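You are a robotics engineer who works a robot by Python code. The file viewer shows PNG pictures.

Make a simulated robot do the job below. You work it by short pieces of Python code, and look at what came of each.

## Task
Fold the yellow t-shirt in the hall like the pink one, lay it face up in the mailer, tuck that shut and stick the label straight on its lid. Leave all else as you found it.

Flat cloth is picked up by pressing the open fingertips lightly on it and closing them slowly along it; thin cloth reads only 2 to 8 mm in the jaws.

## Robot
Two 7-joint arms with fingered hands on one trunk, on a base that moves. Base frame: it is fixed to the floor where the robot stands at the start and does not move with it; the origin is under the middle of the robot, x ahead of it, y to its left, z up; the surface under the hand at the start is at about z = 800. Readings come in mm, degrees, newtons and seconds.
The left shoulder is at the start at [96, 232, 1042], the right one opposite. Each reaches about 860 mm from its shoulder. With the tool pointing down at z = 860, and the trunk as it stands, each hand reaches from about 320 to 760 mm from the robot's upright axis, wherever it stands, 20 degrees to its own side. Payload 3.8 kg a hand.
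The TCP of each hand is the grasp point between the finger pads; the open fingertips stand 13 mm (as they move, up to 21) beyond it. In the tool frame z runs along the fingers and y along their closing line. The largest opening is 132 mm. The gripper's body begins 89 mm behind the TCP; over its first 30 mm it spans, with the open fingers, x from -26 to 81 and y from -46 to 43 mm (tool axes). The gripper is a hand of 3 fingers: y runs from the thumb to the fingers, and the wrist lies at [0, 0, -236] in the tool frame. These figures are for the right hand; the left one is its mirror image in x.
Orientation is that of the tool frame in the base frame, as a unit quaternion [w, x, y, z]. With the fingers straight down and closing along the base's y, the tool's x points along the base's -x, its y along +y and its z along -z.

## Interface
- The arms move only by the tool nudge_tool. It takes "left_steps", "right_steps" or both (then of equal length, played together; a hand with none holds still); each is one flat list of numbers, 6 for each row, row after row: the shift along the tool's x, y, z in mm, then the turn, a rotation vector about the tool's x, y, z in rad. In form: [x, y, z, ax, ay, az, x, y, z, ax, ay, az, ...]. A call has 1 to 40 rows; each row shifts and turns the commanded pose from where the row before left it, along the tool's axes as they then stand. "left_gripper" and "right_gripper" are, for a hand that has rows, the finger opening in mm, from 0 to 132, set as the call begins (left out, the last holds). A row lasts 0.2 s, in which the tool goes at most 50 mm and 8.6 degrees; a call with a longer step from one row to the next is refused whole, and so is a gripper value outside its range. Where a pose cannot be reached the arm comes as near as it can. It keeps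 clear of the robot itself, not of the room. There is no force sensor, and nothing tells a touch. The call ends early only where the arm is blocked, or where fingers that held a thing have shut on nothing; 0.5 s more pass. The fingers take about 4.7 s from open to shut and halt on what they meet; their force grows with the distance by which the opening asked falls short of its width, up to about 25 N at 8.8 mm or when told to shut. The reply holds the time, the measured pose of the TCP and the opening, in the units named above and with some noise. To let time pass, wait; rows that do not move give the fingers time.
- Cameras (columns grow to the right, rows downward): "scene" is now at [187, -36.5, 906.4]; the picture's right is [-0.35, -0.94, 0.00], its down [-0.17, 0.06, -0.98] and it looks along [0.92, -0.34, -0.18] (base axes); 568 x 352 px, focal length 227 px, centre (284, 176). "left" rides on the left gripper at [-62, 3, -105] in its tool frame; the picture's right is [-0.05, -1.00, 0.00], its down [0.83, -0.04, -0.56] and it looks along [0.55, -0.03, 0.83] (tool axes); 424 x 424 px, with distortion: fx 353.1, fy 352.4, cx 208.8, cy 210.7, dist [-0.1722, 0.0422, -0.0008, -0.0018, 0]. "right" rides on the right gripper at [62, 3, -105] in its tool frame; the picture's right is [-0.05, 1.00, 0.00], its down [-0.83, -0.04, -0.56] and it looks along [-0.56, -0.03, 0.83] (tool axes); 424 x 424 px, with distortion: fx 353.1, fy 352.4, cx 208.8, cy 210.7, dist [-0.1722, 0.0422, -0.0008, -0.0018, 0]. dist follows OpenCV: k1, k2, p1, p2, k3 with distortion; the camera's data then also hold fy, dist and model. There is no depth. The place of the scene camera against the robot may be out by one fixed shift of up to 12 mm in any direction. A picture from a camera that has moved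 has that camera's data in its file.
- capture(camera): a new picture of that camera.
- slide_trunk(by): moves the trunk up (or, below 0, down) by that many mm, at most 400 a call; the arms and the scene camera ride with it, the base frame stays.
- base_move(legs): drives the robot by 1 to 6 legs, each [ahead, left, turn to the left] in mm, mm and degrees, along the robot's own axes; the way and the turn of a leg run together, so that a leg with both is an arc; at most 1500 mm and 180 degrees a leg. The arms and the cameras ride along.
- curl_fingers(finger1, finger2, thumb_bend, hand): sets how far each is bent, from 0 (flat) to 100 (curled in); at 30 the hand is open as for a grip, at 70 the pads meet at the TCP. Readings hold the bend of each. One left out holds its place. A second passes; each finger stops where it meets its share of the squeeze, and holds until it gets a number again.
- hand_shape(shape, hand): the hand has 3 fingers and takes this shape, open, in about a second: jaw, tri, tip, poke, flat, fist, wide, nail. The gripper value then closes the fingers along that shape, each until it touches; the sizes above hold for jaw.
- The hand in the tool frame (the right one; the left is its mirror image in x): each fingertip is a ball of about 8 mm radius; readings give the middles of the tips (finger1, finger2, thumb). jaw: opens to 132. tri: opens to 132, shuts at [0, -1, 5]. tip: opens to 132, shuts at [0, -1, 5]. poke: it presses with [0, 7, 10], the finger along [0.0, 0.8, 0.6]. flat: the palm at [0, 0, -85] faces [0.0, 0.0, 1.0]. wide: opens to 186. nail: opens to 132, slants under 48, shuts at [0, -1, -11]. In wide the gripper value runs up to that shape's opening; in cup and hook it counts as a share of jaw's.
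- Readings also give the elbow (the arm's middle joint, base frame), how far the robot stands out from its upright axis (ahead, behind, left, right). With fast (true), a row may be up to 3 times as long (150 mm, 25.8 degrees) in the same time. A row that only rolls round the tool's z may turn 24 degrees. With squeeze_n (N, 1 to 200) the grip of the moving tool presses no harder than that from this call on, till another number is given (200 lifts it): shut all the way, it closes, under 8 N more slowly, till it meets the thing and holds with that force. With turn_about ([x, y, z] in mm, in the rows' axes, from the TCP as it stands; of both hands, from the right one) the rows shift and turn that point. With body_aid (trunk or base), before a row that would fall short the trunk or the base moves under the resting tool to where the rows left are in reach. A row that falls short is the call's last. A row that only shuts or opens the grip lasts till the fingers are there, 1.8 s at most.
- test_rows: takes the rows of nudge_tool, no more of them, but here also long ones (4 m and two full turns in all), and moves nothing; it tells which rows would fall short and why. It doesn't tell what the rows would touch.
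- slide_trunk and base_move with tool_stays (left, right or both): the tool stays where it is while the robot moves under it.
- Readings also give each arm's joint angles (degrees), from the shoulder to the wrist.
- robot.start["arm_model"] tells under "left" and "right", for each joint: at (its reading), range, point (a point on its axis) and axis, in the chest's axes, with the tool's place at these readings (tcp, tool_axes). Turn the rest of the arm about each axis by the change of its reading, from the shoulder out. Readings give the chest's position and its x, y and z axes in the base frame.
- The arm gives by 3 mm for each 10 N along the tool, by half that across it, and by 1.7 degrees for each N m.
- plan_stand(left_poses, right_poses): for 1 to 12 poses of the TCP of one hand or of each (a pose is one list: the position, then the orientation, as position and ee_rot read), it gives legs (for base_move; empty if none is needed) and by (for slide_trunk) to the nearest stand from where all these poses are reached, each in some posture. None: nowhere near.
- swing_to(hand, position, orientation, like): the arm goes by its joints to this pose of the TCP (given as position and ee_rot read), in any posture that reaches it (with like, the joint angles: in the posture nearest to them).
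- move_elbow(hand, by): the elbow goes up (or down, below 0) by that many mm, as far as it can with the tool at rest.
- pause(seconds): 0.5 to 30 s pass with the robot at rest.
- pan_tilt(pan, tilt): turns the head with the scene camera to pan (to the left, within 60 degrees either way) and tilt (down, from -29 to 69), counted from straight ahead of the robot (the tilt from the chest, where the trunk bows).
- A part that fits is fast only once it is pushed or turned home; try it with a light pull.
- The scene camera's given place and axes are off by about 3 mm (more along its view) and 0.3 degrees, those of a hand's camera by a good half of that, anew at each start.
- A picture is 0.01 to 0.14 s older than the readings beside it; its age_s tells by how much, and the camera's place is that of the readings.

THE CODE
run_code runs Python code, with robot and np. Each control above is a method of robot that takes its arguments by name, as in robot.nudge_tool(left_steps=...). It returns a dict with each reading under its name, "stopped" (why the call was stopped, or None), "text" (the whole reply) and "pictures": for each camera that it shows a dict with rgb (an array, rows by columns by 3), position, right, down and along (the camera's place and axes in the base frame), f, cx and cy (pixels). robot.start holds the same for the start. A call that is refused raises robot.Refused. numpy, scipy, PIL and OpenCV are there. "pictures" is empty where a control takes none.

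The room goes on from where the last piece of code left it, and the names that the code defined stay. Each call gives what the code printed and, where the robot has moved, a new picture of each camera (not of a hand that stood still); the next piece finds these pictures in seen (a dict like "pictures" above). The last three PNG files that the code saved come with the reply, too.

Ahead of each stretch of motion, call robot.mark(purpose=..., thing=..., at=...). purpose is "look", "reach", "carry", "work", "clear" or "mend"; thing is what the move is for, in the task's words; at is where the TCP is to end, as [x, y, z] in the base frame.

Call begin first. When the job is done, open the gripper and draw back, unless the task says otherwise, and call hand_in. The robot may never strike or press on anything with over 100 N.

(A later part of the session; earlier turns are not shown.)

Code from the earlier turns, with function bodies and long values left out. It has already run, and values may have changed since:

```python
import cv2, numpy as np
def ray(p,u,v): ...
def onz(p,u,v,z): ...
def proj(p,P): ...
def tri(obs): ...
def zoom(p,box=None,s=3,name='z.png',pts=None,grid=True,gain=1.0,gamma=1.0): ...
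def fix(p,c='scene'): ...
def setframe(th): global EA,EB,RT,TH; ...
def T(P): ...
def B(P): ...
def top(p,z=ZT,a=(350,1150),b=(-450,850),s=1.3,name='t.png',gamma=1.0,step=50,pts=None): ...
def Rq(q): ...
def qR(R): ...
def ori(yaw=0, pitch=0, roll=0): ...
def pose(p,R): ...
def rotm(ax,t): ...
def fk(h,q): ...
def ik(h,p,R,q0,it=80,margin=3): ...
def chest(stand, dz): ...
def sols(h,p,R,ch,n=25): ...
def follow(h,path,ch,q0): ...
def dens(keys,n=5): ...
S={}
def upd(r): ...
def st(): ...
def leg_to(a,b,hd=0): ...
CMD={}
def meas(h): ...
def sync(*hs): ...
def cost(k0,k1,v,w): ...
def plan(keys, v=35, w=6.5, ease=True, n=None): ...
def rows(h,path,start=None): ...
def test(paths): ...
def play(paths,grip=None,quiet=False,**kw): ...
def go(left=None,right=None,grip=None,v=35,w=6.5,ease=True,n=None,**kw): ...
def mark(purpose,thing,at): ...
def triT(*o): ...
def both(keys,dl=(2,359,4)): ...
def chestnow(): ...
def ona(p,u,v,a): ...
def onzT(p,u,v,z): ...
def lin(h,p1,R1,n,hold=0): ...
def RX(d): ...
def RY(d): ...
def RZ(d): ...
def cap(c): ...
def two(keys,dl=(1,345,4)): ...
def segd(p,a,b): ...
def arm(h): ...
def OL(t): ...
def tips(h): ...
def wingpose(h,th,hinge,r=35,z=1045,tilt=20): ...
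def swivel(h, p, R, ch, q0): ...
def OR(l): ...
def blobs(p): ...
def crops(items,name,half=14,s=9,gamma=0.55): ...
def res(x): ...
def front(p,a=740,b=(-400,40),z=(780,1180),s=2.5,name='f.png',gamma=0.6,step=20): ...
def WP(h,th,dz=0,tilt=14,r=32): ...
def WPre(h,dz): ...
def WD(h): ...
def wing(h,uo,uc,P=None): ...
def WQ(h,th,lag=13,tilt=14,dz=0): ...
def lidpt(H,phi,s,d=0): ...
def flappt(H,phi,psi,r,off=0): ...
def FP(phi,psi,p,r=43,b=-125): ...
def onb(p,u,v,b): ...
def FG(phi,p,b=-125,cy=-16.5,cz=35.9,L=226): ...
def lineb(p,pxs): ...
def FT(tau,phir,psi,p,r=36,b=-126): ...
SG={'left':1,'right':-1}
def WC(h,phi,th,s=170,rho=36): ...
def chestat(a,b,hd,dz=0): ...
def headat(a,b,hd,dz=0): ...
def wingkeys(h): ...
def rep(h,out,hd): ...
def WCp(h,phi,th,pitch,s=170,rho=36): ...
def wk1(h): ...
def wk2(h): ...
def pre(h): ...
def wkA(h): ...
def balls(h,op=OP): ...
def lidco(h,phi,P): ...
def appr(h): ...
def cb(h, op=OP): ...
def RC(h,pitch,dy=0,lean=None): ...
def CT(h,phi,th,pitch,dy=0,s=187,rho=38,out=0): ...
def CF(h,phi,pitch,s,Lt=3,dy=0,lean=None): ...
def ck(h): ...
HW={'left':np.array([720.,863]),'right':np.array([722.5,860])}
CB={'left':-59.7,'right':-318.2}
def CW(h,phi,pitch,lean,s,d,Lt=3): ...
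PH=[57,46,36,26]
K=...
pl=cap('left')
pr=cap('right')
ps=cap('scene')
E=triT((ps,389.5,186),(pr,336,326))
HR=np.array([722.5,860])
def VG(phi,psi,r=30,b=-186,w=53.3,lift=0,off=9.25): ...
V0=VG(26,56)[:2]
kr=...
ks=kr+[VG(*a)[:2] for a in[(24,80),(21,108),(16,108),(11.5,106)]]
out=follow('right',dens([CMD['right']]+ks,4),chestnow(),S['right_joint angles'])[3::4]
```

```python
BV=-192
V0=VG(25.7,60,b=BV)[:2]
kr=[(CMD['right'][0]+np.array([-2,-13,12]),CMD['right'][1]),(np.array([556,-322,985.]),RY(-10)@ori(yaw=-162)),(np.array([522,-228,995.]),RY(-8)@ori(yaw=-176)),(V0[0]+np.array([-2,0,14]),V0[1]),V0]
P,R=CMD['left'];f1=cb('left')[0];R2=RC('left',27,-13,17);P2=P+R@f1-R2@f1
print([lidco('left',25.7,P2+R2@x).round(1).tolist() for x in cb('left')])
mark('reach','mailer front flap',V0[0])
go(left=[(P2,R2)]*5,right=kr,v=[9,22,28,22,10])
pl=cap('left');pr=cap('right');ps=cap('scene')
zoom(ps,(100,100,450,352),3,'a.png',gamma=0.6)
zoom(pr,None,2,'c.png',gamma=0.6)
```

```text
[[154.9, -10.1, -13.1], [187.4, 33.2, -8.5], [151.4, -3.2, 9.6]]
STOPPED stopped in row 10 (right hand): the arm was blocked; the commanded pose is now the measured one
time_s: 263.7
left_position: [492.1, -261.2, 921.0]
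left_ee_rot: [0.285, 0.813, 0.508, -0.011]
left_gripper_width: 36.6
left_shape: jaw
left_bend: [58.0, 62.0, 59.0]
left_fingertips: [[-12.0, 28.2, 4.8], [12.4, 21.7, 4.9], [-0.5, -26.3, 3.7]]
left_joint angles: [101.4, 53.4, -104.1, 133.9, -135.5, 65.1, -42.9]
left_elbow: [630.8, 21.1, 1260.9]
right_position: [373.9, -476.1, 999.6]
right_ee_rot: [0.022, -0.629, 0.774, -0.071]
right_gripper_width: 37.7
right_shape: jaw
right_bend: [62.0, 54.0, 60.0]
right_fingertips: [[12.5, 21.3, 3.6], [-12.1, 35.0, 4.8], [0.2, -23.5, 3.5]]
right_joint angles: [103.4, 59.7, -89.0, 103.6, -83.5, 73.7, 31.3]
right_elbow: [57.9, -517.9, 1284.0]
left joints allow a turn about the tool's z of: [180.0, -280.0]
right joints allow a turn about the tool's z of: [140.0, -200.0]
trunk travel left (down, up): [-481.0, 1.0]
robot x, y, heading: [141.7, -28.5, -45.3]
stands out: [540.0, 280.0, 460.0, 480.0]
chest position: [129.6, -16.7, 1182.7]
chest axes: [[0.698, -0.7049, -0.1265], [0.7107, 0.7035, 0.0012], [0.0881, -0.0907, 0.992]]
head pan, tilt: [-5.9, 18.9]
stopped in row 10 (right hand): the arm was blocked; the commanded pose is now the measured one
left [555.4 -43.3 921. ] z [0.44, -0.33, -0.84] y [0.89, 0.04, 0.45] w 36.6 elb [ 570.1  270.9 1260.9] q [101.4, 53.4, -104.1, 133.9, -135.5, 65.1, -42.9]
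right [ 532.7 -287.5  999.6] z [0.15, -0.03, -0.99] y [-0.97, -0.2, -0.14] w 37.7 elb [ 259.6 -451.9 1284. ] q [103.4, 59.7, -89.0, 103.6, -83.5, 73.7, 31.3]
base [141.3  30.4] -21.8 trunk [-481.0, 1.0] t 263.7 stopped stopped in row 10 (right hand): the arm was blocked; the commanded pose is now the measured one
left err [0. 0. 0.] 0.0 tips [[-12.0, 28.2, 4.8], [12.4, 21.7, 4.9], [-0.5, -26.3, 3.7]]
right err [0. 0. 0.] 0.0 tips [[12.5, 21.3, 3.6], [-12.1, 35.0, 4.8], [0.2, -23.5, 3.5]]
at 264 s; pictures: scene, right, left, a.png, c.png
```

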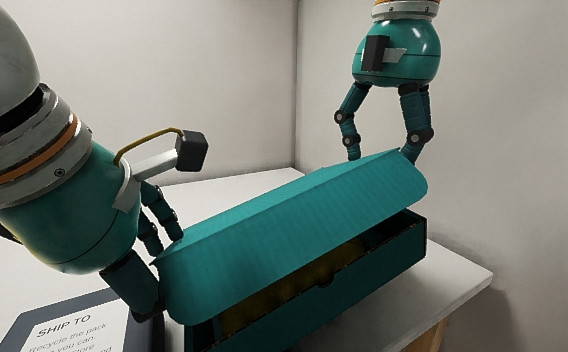

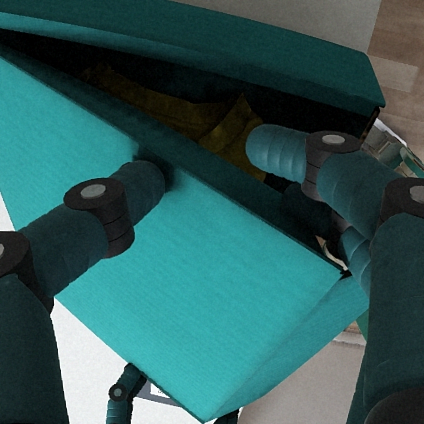

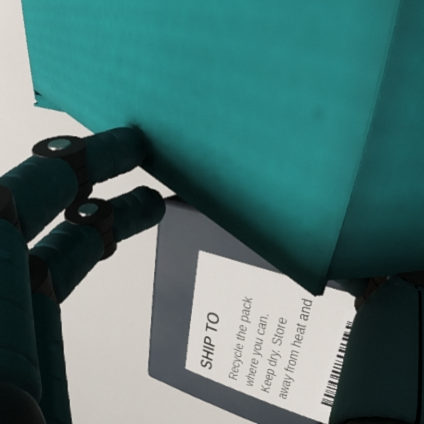

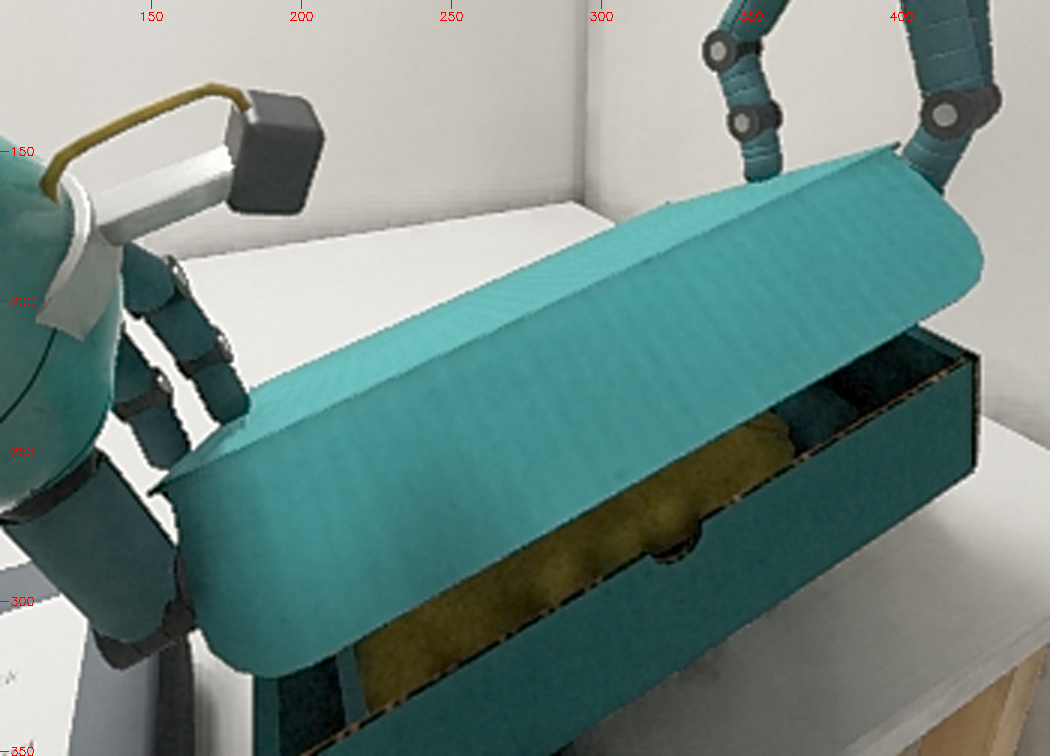

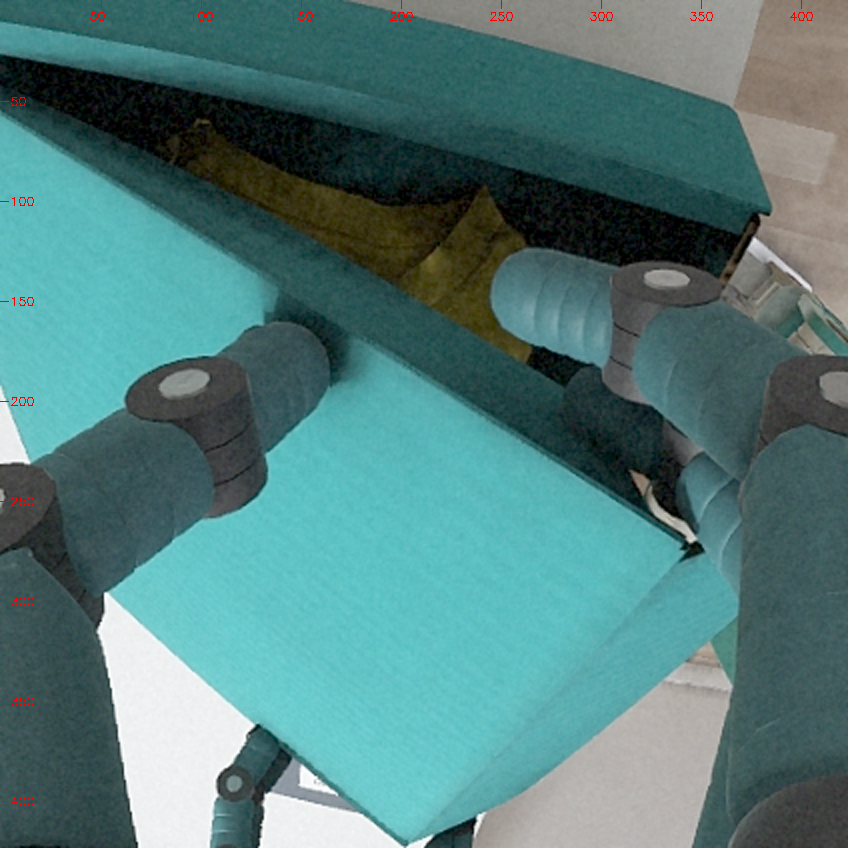

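```python
print('FR top',triT((ps,425.5,217.5),(pr,384,106)),'FR bot',triT((ps,424,257),(pr,367,53)))
print('R ear',triT((ps,399,148),(pr,340,273)))
print('L ear',triT((ps,149.5,263),(pl,316,295)),triT((ps,149.5,263),(pr,204,422)))
print('BL',triT((ps,184,228),(pl,37,97)) )
print('BR',onb(ps,322,167.5,-310))
for h in('left','right'):print(h,tips(h))
print('P2',P2,R2[:,2])
zoom(ps,(0,180,300,352),4,'a.png',gamma=0.6);zoom(pl,None,2,'b.png',gamma=0.6)
```

```text
FR top (array([ 461.1, -315.6,  937.6]), [0.4, 0.4]) FR bot (array([ 459.7, -333.7,  873.9]), [0.9, 0.9])
R ear (array([ 486.2, -278.8, 1022.3]), [1.0, 1.0])
L ear (array([511.4, -25.5, 945.5]), [2.1, 2.1]) (array([506.1, -24.3, 950.6]), [0.2, 0.2])
BL (array([738.5, -65. , 845.6]), [8.3, 8.3])
BR [ 661.4 -310.   948.3]
left [[581.3 -55.2 933.4]
 [578.4 -32.4 922.9]
 [533.6 -46.  906.2]]
right [[ 515.1 -304.2  993.8]
 [ 497.1 -283.   989.4]
 [ 556.1 -283.   999.4]]
P2 [559.3 -63.5 928.9] [ 0.4 -0.3 -0.9]
at 264 s; pictures: a.png, b.png
```

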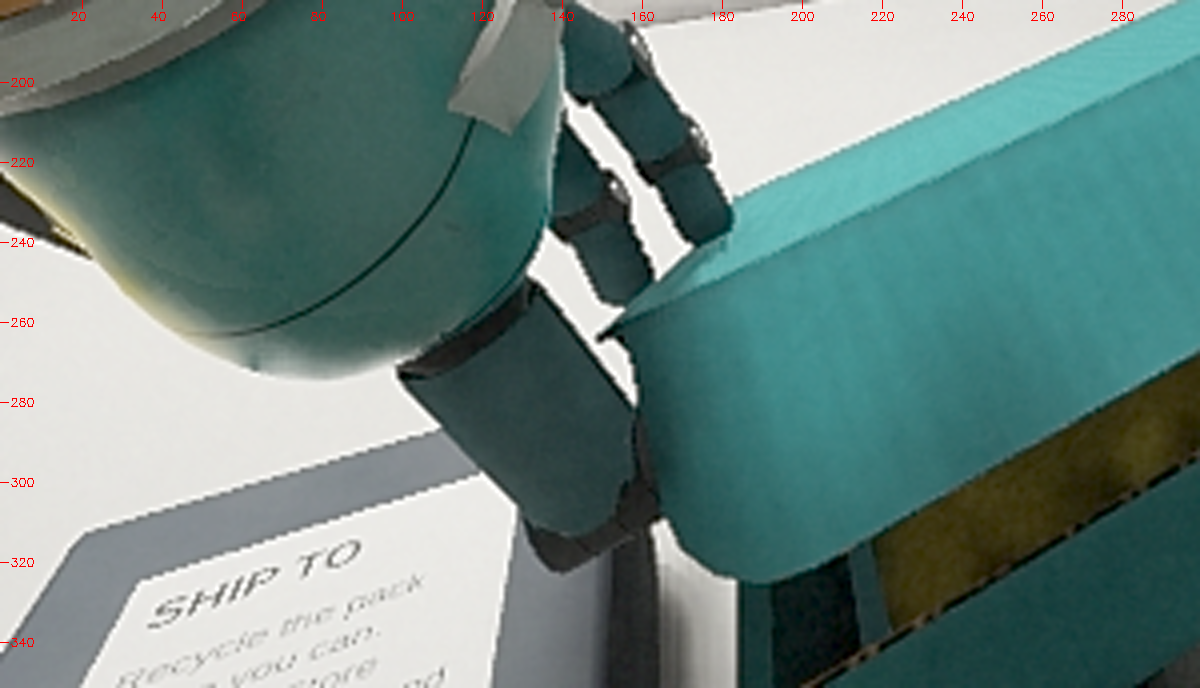

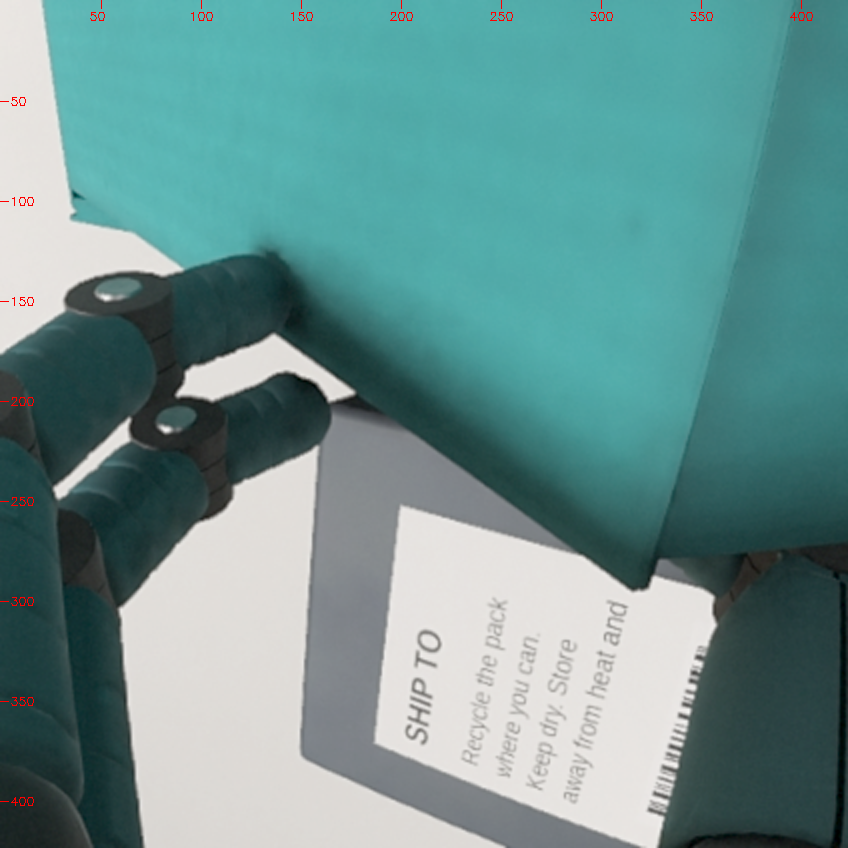

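```python
sync('left','right')
KL=K['left'][-1]
Rr=RY(-10)@RX(1)@ori(yaw=-160);Fb=np.array([523,-321,919.]);Pr=Fb-Rr@np.array([-12,29,5.])
print([lidco('right',26,Pr+Rr@x).round(1).tolist() for x in cb('right')])
mid={h:dens([CMD[h],k],2)[0] for h,k in(('left',KL),('right',(Pr,Rr)))}
mid['right']=(mid['right'][0]+np.array([0,-2,1.5]),mid['right'][1])
out=follow('right',dens([CMD['right'],(Pr,Rr)],4),chestnow(),S['right_joint angles']);print([o[2][3].round() for o in out])
mark('mend','mailer',Pr)
go(left=[mid['left'],KL],right=[mid['right'],(Pr,Rr)],v=9)
pl=cap('left');pr=cap('right');ps=cap('scene')
zoom(ps,(100,100,450,352),3,'a.png',gamma=0.6)
zoom(pl,None,2,'b.png',gamma=0.6);zoom(pr,None,2,'c.png',gamma=0.6)
```

```text
[[159.9, 0.2, -5.1], [202.9, 32.8, 1.8], [196.0, 28.2, 24.3]]
[array([ 258., -457., 1274.]), array([ 258., -460., 1263.]), array([ 258., -462., 1253.]), array([ 259., -464., 1242.])]
left [562.6 -57.3 926.4] z [0.43, -0.27, -0.86] y [0.89, -0.05, 0.46] w 35.9 elb [ 567.8  246.1 1274.1] q [105.0, 49.5, -104.1, 128.9, -127.5, 64.8, -50.5]
right [ 554.1 -321.   931.9] z [0.19, 0.01, -0.98] y [-0.93, -0.32, -0.18] w 36.6 elb [ 257.8 -462.6 1242. ] q [94.5, 59.3, -90.3, 97.8, -88.6, 65.0, 17.7]
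base [141.3  30.4] -21.8 trunk [-481.0, 1.0] t 267.0 stopped None
left err [ 0.3  0.5 -2.1] 2.4 tips [[-11.6, 24.6, 5.4], [12.1, 24.0, 5.3], [-0.6, -28.4, 4.1]]
right err [1.1 1.5 2.6] 1.3 tips [[10.9, 21.6, 5.2], [-12.3, 33.7, 6.2], [0.0, -23.5, 2.5]]
at 267 s; pictures: scene, right, left, a.png, b.png, c.png
```

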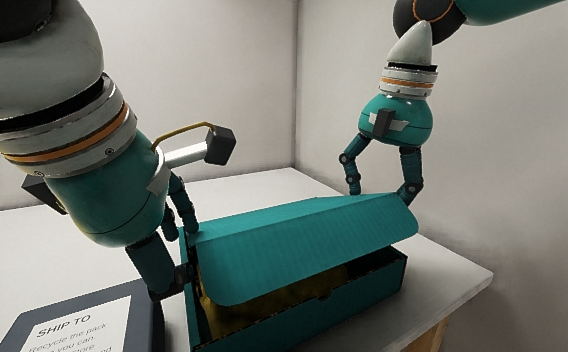

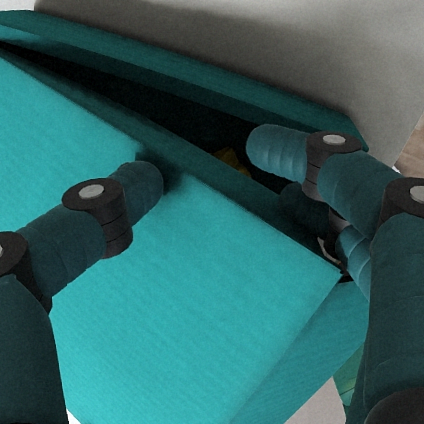

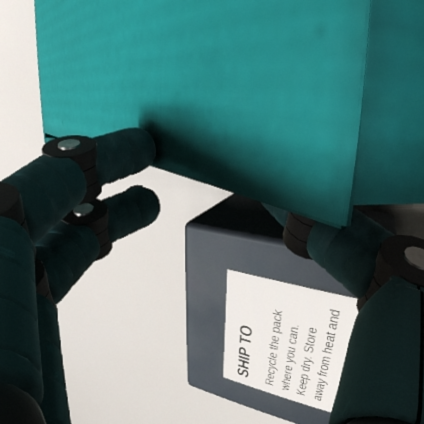

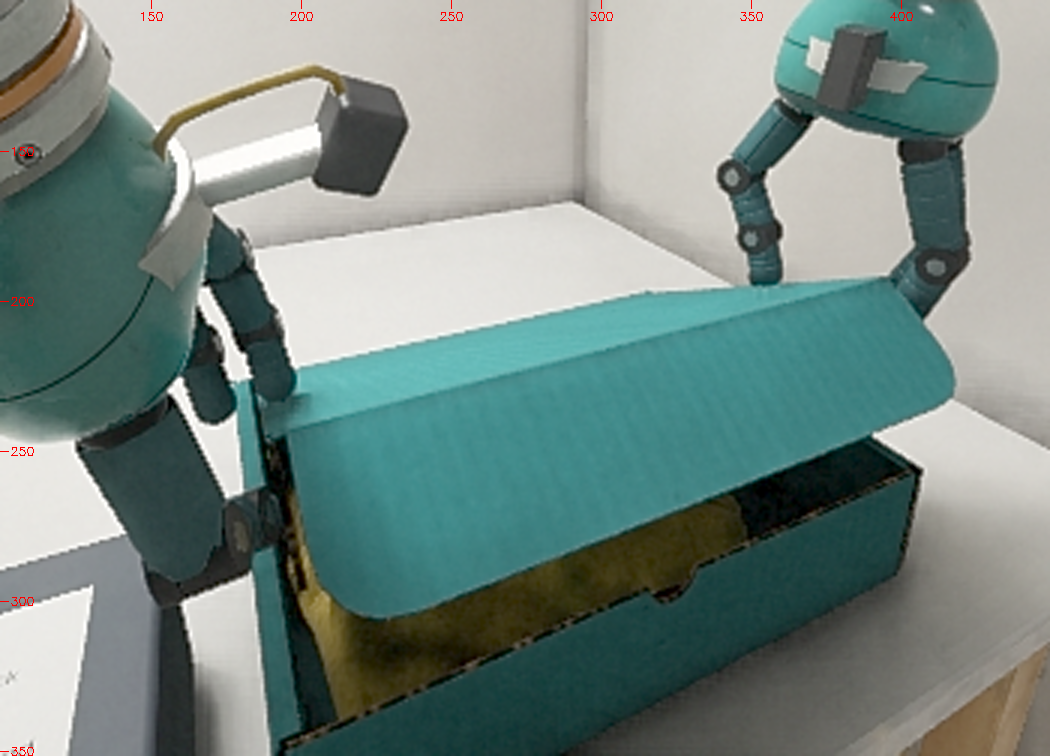

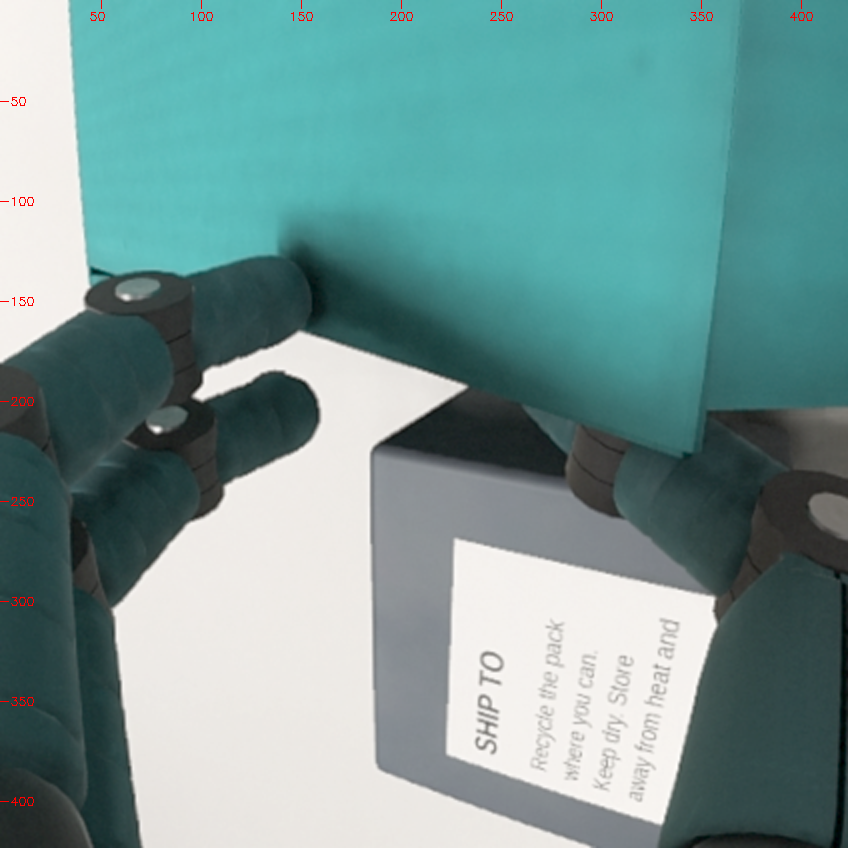

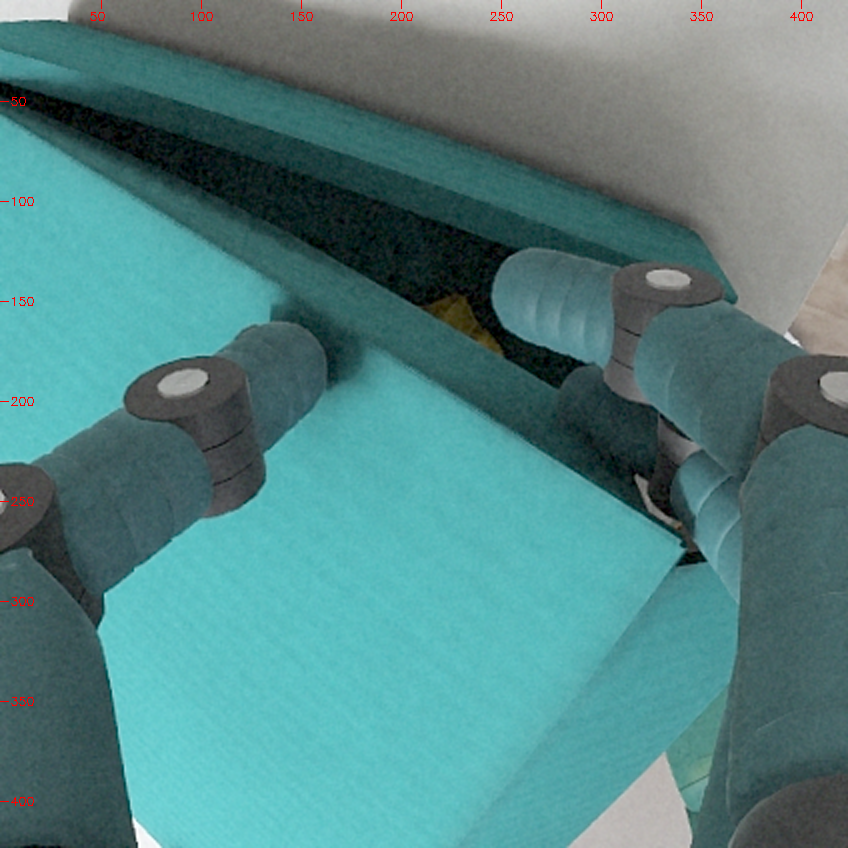

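```python
sync('left','right')
P,R=CMD['left'];R2=RC('left',25,11,17);P2=P+R@f1-R2@f1
print('left balls now',[(P+R@x).round(1).tolist() for x in cb('left')],'then',[(P2+R2@x).round(1).tolist() for x in cb('left')])
assert (P2+R2@cb('left')[1])[1]>(P+R@cb('left')[1])[1]+6
Pq=CMD['right'][0]+np.array([2,-26,3]);Rq_=RY(-8)@RX(-5)@ori(yaw=-160)
out=follow('right',dens([CMD['right'],(Pq,Rq_)],3),chestnow(),S['right_joint angles']);print([o[2][3].round() for o in out])
mark('mend','mailer',Pq)
go(left=[(P2,R2)],right=[(Pq,Rq_)],v=8)
pl=cap('left');pr=cap('right');ps=cap('scene')
zoom(ps,(100,100,450,352),3,'a.png',gamma=0.6)
zoom(pl,None,2,'b.png',gamma=0.6);zoom(pr,None,2,'c.png',gamma=0.6)
```

```text
left balls now [[585.8, -71.6, 936.6], [540.4, -56.9, 910.6], [589.9, -48.5, 931.4]] then [[585.8, -71.6, 936.6], [545.4, -46.3, 910.4], [594.6, -49.5, 933.3]]
[array([ 260., -461., 1245.]), array([ 263., -458., 1246.]), array([ 266., -456., 1248.])]
left [567.6 -53.3 927.8] z [0.41, -0.3, -0.86] y [0.83, -0.27, 0.48] w 35.5 elb [ 565.5  256.7 1285. ] q [106.8, 51.8, -106.6, 128.9, -127.3, 59.8, -64.1]
right [ 555.3 -346.5  931.9] z [0.13, -0.08, -0.99] y [-0.94, -0.33, -0.1] w 35.9 elb [ 267.2 -456.4 1246.1] q [96.1, 57.5, -92.1, 94.1, -89.6, 69.8, 16.0]
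base [141.3  30.4] -21.8 trunk [-481.0, 1.0] t 268.7 stopped None
left err [ 1.2 -1.   1. ] 0.3 tips [[-11.3, 25.9, 5.6], [12.4, 26.1, 4.7], [0.3, -27.5, 4.0]]
right err [-0.8  0.5 -3. ] 0.7 tips [[12.8, 25.9, 4.7], [-12.5, 26.4, 4.3], [0.2, -27.4, 3.3]]
at 269 s; pictures: scene, right, left, a.png, b.png, c.png
```

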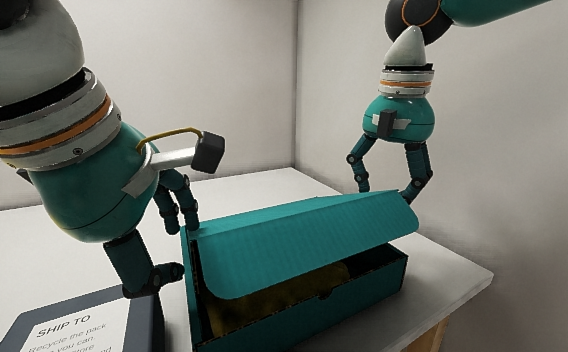

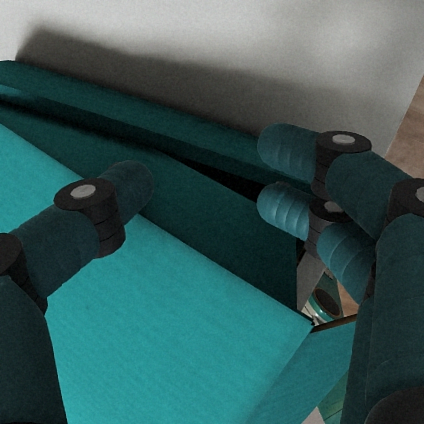

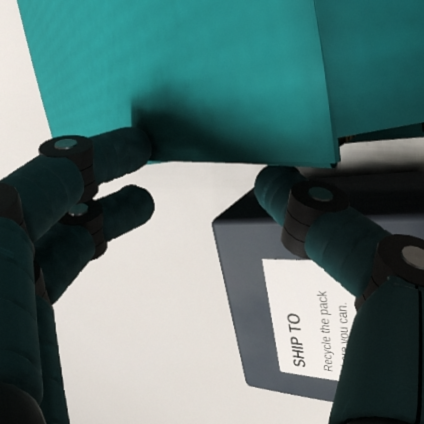

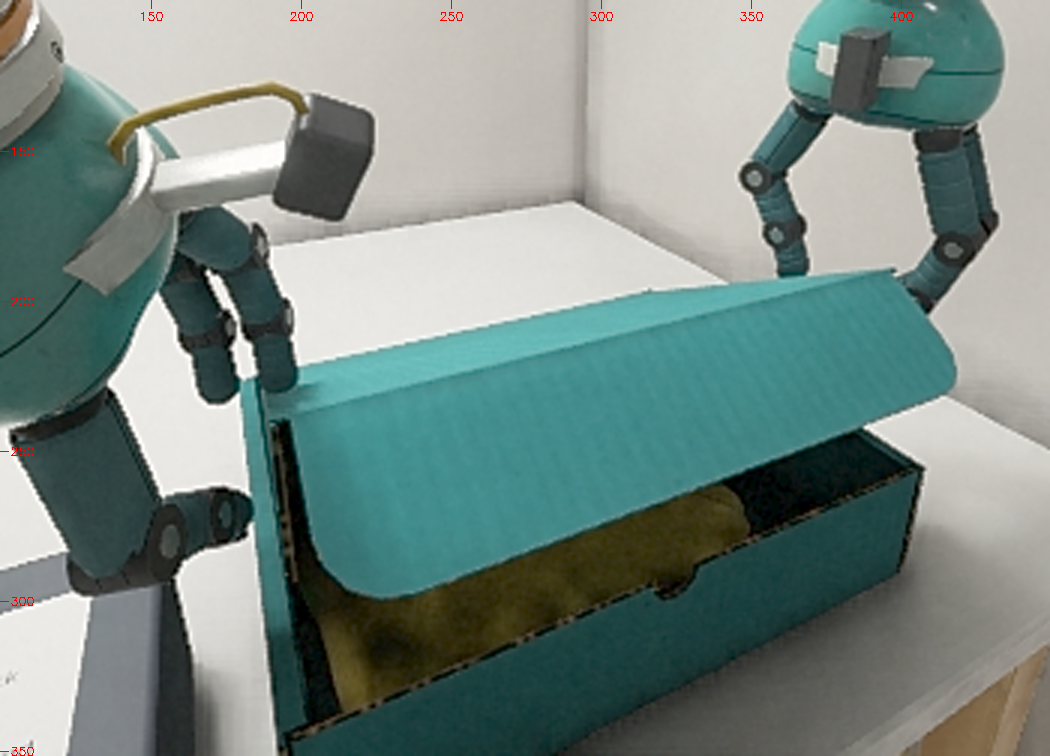

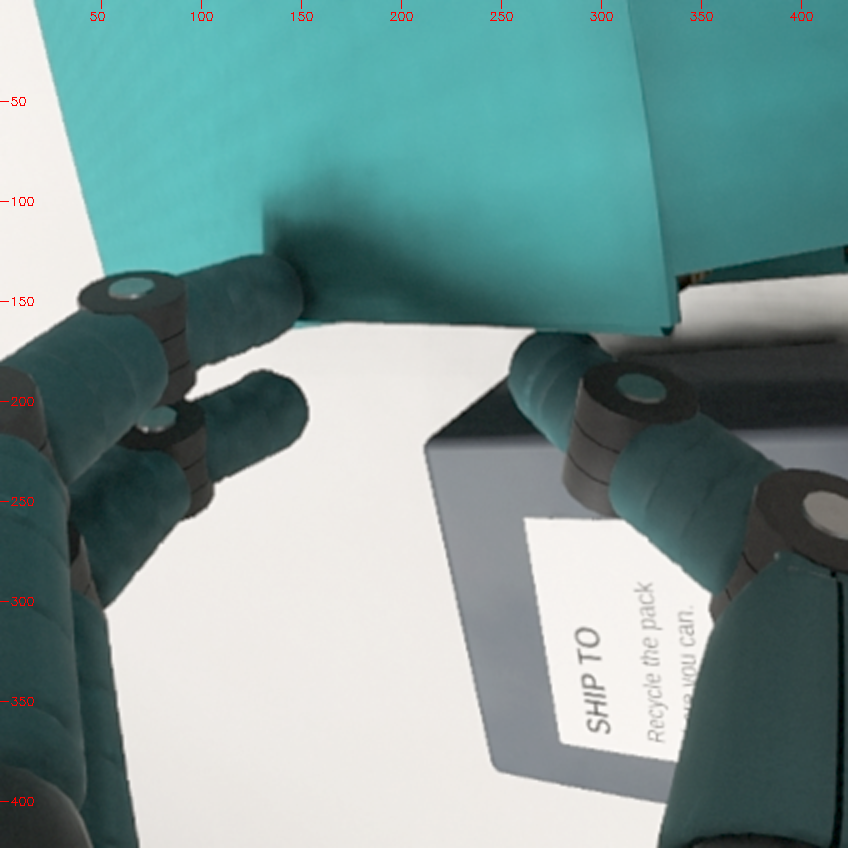

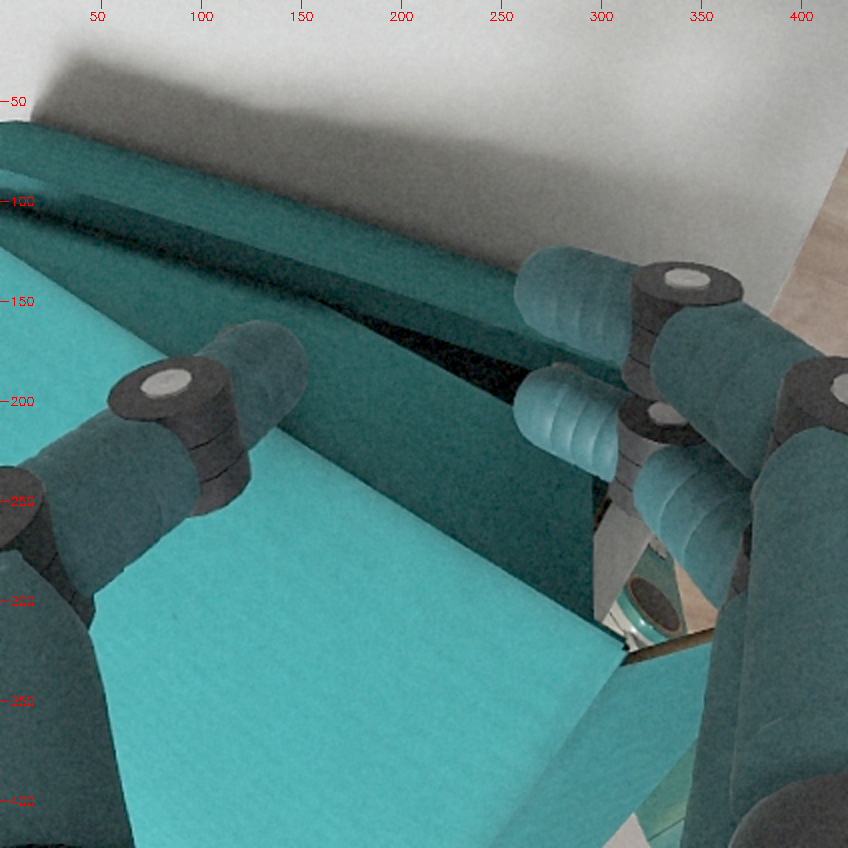

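```python
E=triT((ps,397,189.5),(pr,313,322));print('R ear',E)
print('L ear',triT((ps,189.5,239),(pl,333,166)),onzT(pl,333,166,962))
print('FR',onzT(ps,408,255.5,860),'FL',onzT(ps,190,344.5,860),'notch',onzT(ps,315,297,860),onzT(ps,332,289,860),'BL',onzT(ps,179,226,860),'BR',onzT(ps,316,197,862))
print('R wall',[onzT(pr,u,v,860) for u,v in[(20,88),(150,128),(240,158)]])
print('flap tip',onb(ps,416,230,-307))
print(tips('left'),tips('right'))
```

```text
R ear (array([ 508.6, -322.3,  955.7]), [0.1, 0.1])
L ear (array([519.9, -59.5, 953. ]), [3.5, 3.5]) [517.3 -65.  962. ]
FR [ 482.8 -335.   860. ] FL [495.6 -42.  860. ] notch [ 485.6 -174.5  860. ] [ 485.7 -199.   860. ] BL [723.2 -48.9 860. ] BR [ 709.4 -334.3  862. ]
R wall [array([ 671.6, -339.8,  860. ]), array([ 593.7, -338.6,  860. ]), array([ 542.3, -337.6,  860. ])]
flap tip [ 464.3 -307.   920.9]
[[587.3 -72.2 937. ]
 [595.9 -50.2 934.6]
 [546.4 -46.9 911. ]] [[ 535.8 -367.5  926.3]
 [ 527.1 -343.9  923.6]
 [ 581.5 -337.8  931.3]]
at 269 s; pictures: none, as the robot has not moved
```

```python
sync('right')
HR=np.array([720.,860]);BV=-192
def VG2(phi,psi,**k):
    P,R,p,s_=VG(phi,psi,b=BV,**k);return P,RZ(-2)@R
V0=VG2(24.6,62)
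kr=[(np.array([555,-349,995.]),RY(-7)@RX(-4)@ori(yaw=-164)),(np.array([528,-270,1005.]),RY(-8)@ori(yaw=-175)),(V0[0]+np.array([-1,-3,24]),V0[1]),V0]
pa=plan({'right':kr},v=[24,32,26,12])
for p,R in pa['right']: print(p,[round((p+R@x)[2]-8) for x in balls('right')])
mark('reach','mailer front flap',V0[0])
play(pa)
pl=cap('left');pr=cap('right');ps=cap('scene')
zoom(ps,(100,100,450,352),3,'a.png',gamma=0.6)
zoom(pr,None,2,'c.png',gamma=0.6)
```

```text
[ 555.3 -347.3  942.9] [929, 926, 934]
[ 555.3 -348.4  964.6] [951, 948, 955]
[ 555.1 -349.   986.7] [972, 970, 977]
[ 554.4 -347.4  996.7] [982, 980, 987]
[ 545.6 -322.8 1001.7] [986, 985, 993]
[ 533.2 -286.2 1004.6] [989, 988, 996]
[ 524.4 -257.8 1004.1] [988, 987, 996]
[ 516.5 -229.4  997.4] [980, 980, 990]
[ 510.2 -205.5  987.1] [970, 970, 980]
[ 507.8 -194.8  976.7] [959, 959, 970]
[ 507.9 -192.9  966.2] [949, 949, 959]
[ 508.4 -192.1  957.5] [940, 940, 950]
[ 508.8 -192.   953.3] [936, 936, 946]
left [567.5 -53.3 927.2] z [0.4, -0.29, -0.87] y [0.84, -0.26, 0.48] w 34.8 elb [ 565.8  255.8 1284. ] q [106.8, 51.8, -106.6, 128.9, -127.2, 59.8, -64.0]
right [ 508.  -192.1  953.3] z [0.18, -0.01, -0.98] y [-0.98, 0.03, -0.18] w 36.3 elb [ 299.4 -422.7 1270.9] q [103.0, 50.6, -91.6, 114.0, -92.5, 68.5, 65.5]
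base [141.3  30.4] -21.8 trunk [-481.0, 1.0] t 271.8 stopped None
right err [-0.8 -0.1  0. ] 0.6 tips [[12.8, 25.9, 4.7], [-12.5, 26.4, 4.3], [0.2, -27.4, 3.3]]
at 272 s; pictures: scene, right, a.png, c.png
```

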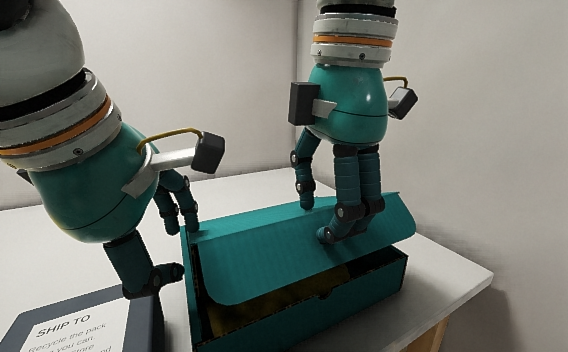

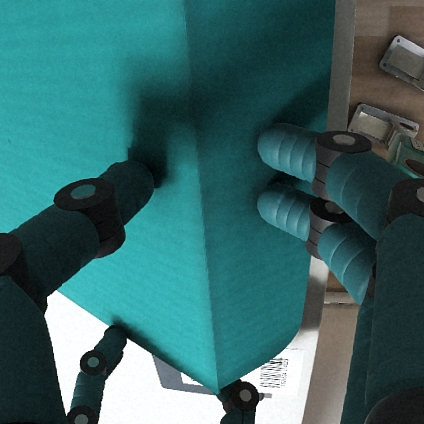

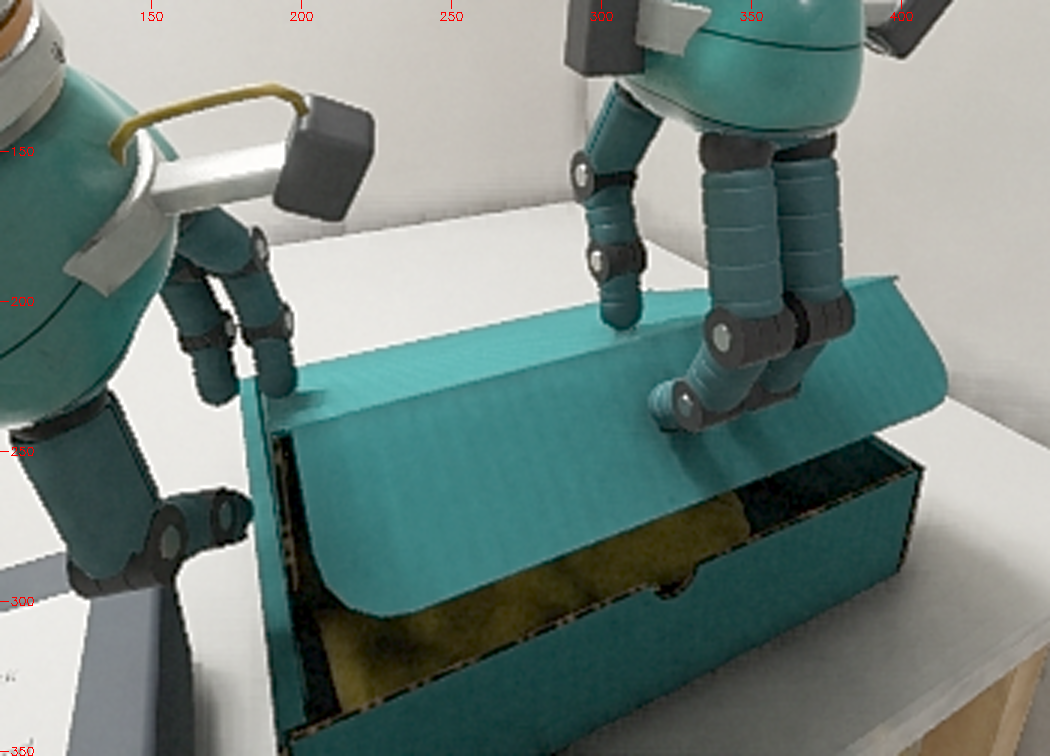

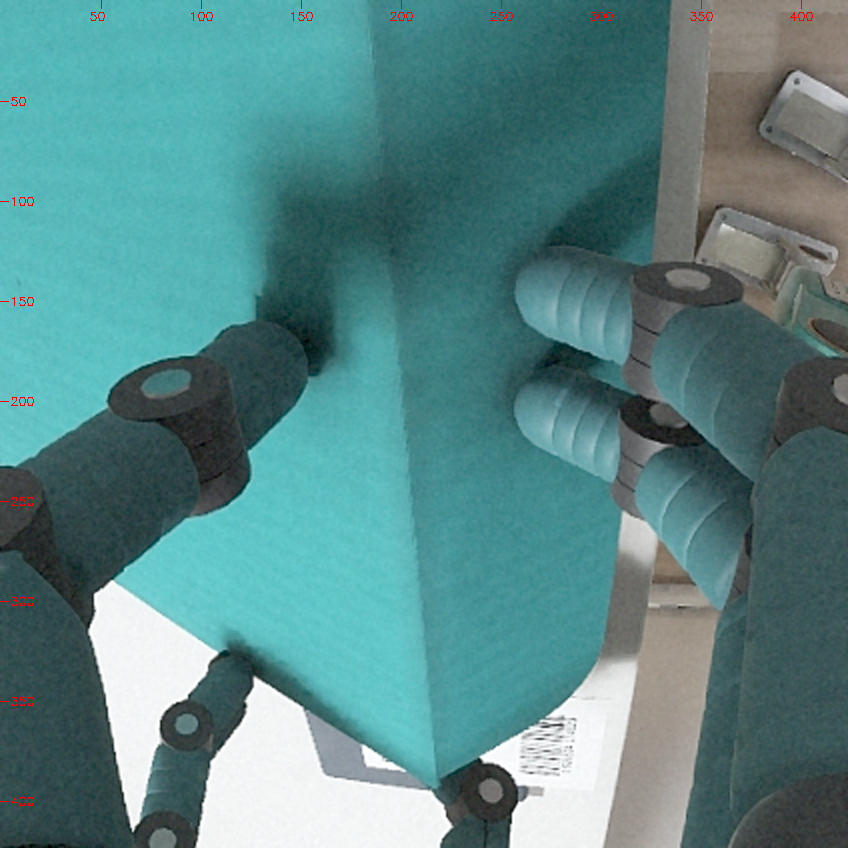

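```python
sync('left')
for roll in(-8,-15,-22):
    RB=RX(roll)@ori(yaw=78);fa,fb,tb=balls('left')
    PB=np.array([730.5,-165,836])-RB@fb
    kl=[(CMD['left'][0]+np.array([6,20,18]),CMD['left'][1]),(np.array([640,-35,975.]),RY(-10)@RX(-15)@ori(yaw=20)),(np.array([742,-140,925.]),RX(roll)@ori(yaw=68)),(PB+np.array([9,4,35]),RB),(PB+np.array([4,0,0]),RB),(PB,RB)]
    out=follow('left',dens([CMD['left']]+kl,4),chestnow(),S['left_joint angles'])[3::4]
    print(roll,PB,[(PB+RB@x).round(1).tolist() for x in(fa,fb,tb)],'err',[round(o[1]) for o in out],'q',out[-1][0].round(),'elb',out[-1][2][3],'wrist',out[-1][2][5])
    test(plan({'left':kl},v=30,w=8))
```

```text
-8 [ 736.8 -192.   844.8] [[754.0, -169.9, 836.7], [730.5, -165.0, 836.0], [731.2, -218.7, 844.6]] err [0, 0, 0, 11, 15, 13] q [ 92.   7. -91.  16. -70.  70. -56.] elb [ 489.1   29.4 1132.6] wrist [ 723.7 -148.4 1079.5]
left hand would fall short: row 16, 17 (row 16: the arm is stretched; short by 11.0 mm and 1.0 degrees; the last pose is in reach with the trunk moved by -100.0 mm; with body_aid the robot looks for a place from which the rows are in reach)
left fingertips at the last pose, as now bent (base frame): [[623.0, -457.0, 837.0], [604.0, -442.0, 836.0], [584.0, -491.0, 844.0]]
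-15 [ 736.8 -190.7  848.1] [[754.0, -169.8, 837.3], [730.5, -165.0, 836.0], [731.2, -217.2, 851.0]] err [0, 0, 0, 0, 1, 0] q [ 91.  10. -95.  18. -61.  65. -59.] elb [ 516.6   61.9 1140.7] wrist [ 737.1 -129.7 1076.4]
left hand would fall short: row 18 (row 18: the arm is stretched; short by 12.0 mm and 0.0 degrees; another posture of the arm reaches the last pose; with body_aid the robot looks for a place from which the rows are in reach)
left fingertips at the last pose, as now bent (base frame): [[623.0, -456.0, 837.0], [604.0, -442.0, 836.0], [584.0, -490.0, 851.0]]
-22 [ 736.8 -189.   851.1] [[754.0, -169.6, 837.9], [730.5, -165.0, 836.0], [731.2, -215.0, 857.3]] err [0, 0, 0, 0, 0, 0] q [ 91.  21. -94.  38. -60.  55. -54.] elb [ 548.6  116.1 1154.3] wrist [ 737.  -100.6 1070.3]
every row is in reach
left fingertips at the last pose, as now bent (base frame): [[623.0, -456.0, 838.0], [604.0, -442.0, 836.0], [585.0, -488.0, 857.0]]
at 272 s; pictures: scene
```

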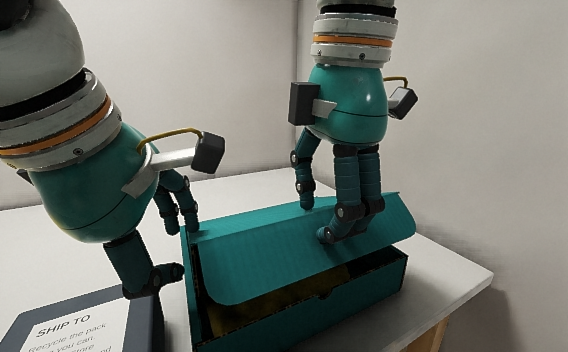

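```python
RB=RX(-22)@ori(yaw=80);PB=np.array([730,-170,829])-RB@fb
kl=[(CMD['left'][0]+np.array([6,20,18]),CMD['left'][1]),(np.array([640,-35,975.]),RY(-10)@RX(-18)@ori(yaw=20)),(np.array([742,-140,920.]),RX(-22)@ori(yaw=68)),(PB+np.array([9,4,32]),RB),(PB+np.array([4,0,2]),RB),(PB,RB)]
pa=plan({'left':kl},v=[16,32,32,25,14,5],w=8.2);test(pa)
mark('reach','mailer back wall',PB)
play(pa)
pl=cap('left');pr=cap('right');ps=cap('scene')
zoom(pl,None,2,'b.png',gamma=0.6)
```

```text
every row is in reach
left fingertips at the last pose, as now bent (base frame): [[621.0, -460.0, 831.0], [602.0, -447.0, 829.0], [584.0, -493.0, 850.0]]
left [ 737.6 -193.6  844.1] z [-0.0, -0.38, -0.93] y [0.17, 0.91, -0.37] w 35.1 elb [ 541.1  104.4 1145. ] q [89.3, 18.3, -93.6, 32.7, -60.0, 55.9, -54.5]
right [ 508.2 -192.   953.4] z [0.18, -0.01, -0.98] y [-0.98, 0.03, -0.18] w 36.3 elb [ 299.  -421.8 1271.9] q [102.8, 50.5, -91.7, 113.8, -92.6, 68.3, 65.4]
base [141.3  30.4] -21.8 trunk [-481.0, 1.0] t 276.4 stopped None
left err [0.2 0.2 0.1] 0.1 tips [[-11.8, 26.5, 5.3], [12.4, 26.1, 4.7], [0.3, -27.5, 4.0]]
at 276 s; pictures: scene, left, b.png
```

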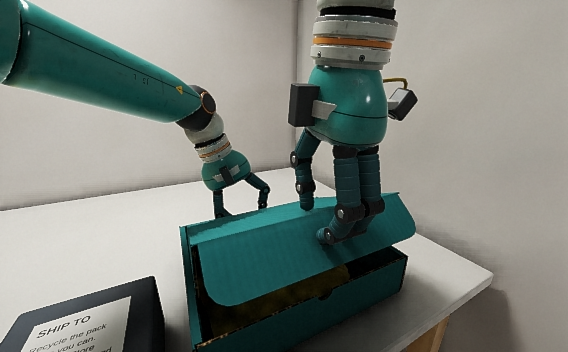

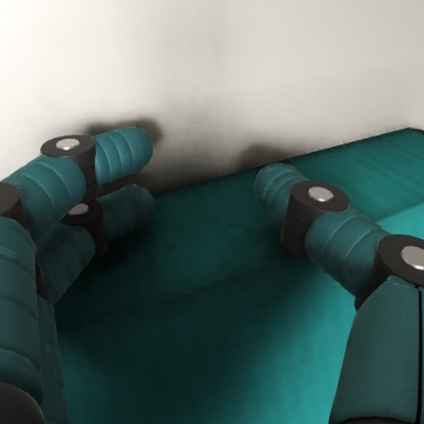

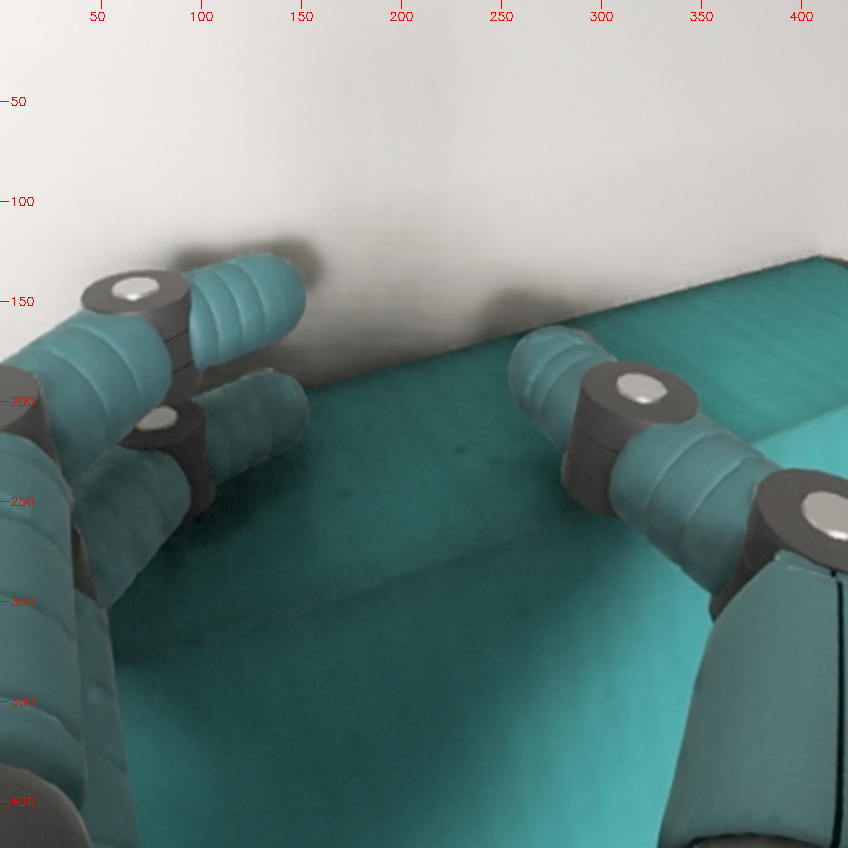

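```python
print([onzT(pl,u,v,804) for u,v in[(160,193),(250,168),(408,128)]],[onzT(pl,u,v,863) for u,v in[(70,329),(250,271),(420,203)]],tips('left'))
```

```text
[array([ 718.8, -183.1,  804. ]), array([ 717.6, -229.1,  804. ]), array([ 713.1, -340.1,  804. ])] [array([ 716.3, -136.8,  863. ]), array([ 712.6, -197.9,  863. ]), array([ 711.1, -281.4,  863. ])] [[ 753.7 -173.2  830.1]
 [ 729.8 -169.5  829.3]
 [ 732.5 -220.1  850.6]]
at 276 s; pictures: none, as the robot has not moved
```

```python
HR=np.array([721.5,860]);ka=[VG2(23,82)]
HR=np.array([723.5,860]);ka+=[VG2(21,107),VG2(17,108)]
for P,R in ka: print(P,R[:,2])
mark('work','mailer front flap',ka[-1][0])
go(right=ka,v=8,w=4)
pr=cap('right');ps=cap('scene')
zoom(ps,(150,130,450,352),4,'a.png',gamma=0.6)
zoom(pr,None,2,'c.png',gamma=0.6)
```

```text
[ 511.7 -192.   941.7] [ 0.4 -0.  -0.9]
[ 521.  -192.   928.6] [ 0.5 -0.  -0.9]
[ 517.2 -192.   914.1] [ 0.5 -0.  -0.9]
left [ 738.8 -192.6  844.4] z [0.0, -0.38, -0.93] y [0.17, 0.91, -0.37] w 35.9 elb [ 542.8  106.1 1145.9] q [89.5, 18.7, -93.6, 33.2, -60.2, 55.7, -54.5]
right [ 514.8 -191.7  914. ] z [0.52, -0.02, -0.85] y [-0.85, 0.02, -0.52] w 36.6 elb [ 286.1 -442.4 1230.1] q [94.6, 52.8, -96.3, 128.0, -131.7, 63.9, 89.3]
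base [141.3  30.4] -21.8 trunk [-481.0, 1.0] t 278.7 stopped None
right err [-2.3  0.3 -0.1] 0.5 tips [[12.8, 25.9, 4.7], [-12.5, 26.4, 4.3], [0.2, -27.4, 3.3]]
at 279 s; pictures: scene, right, a.png, c.png
```

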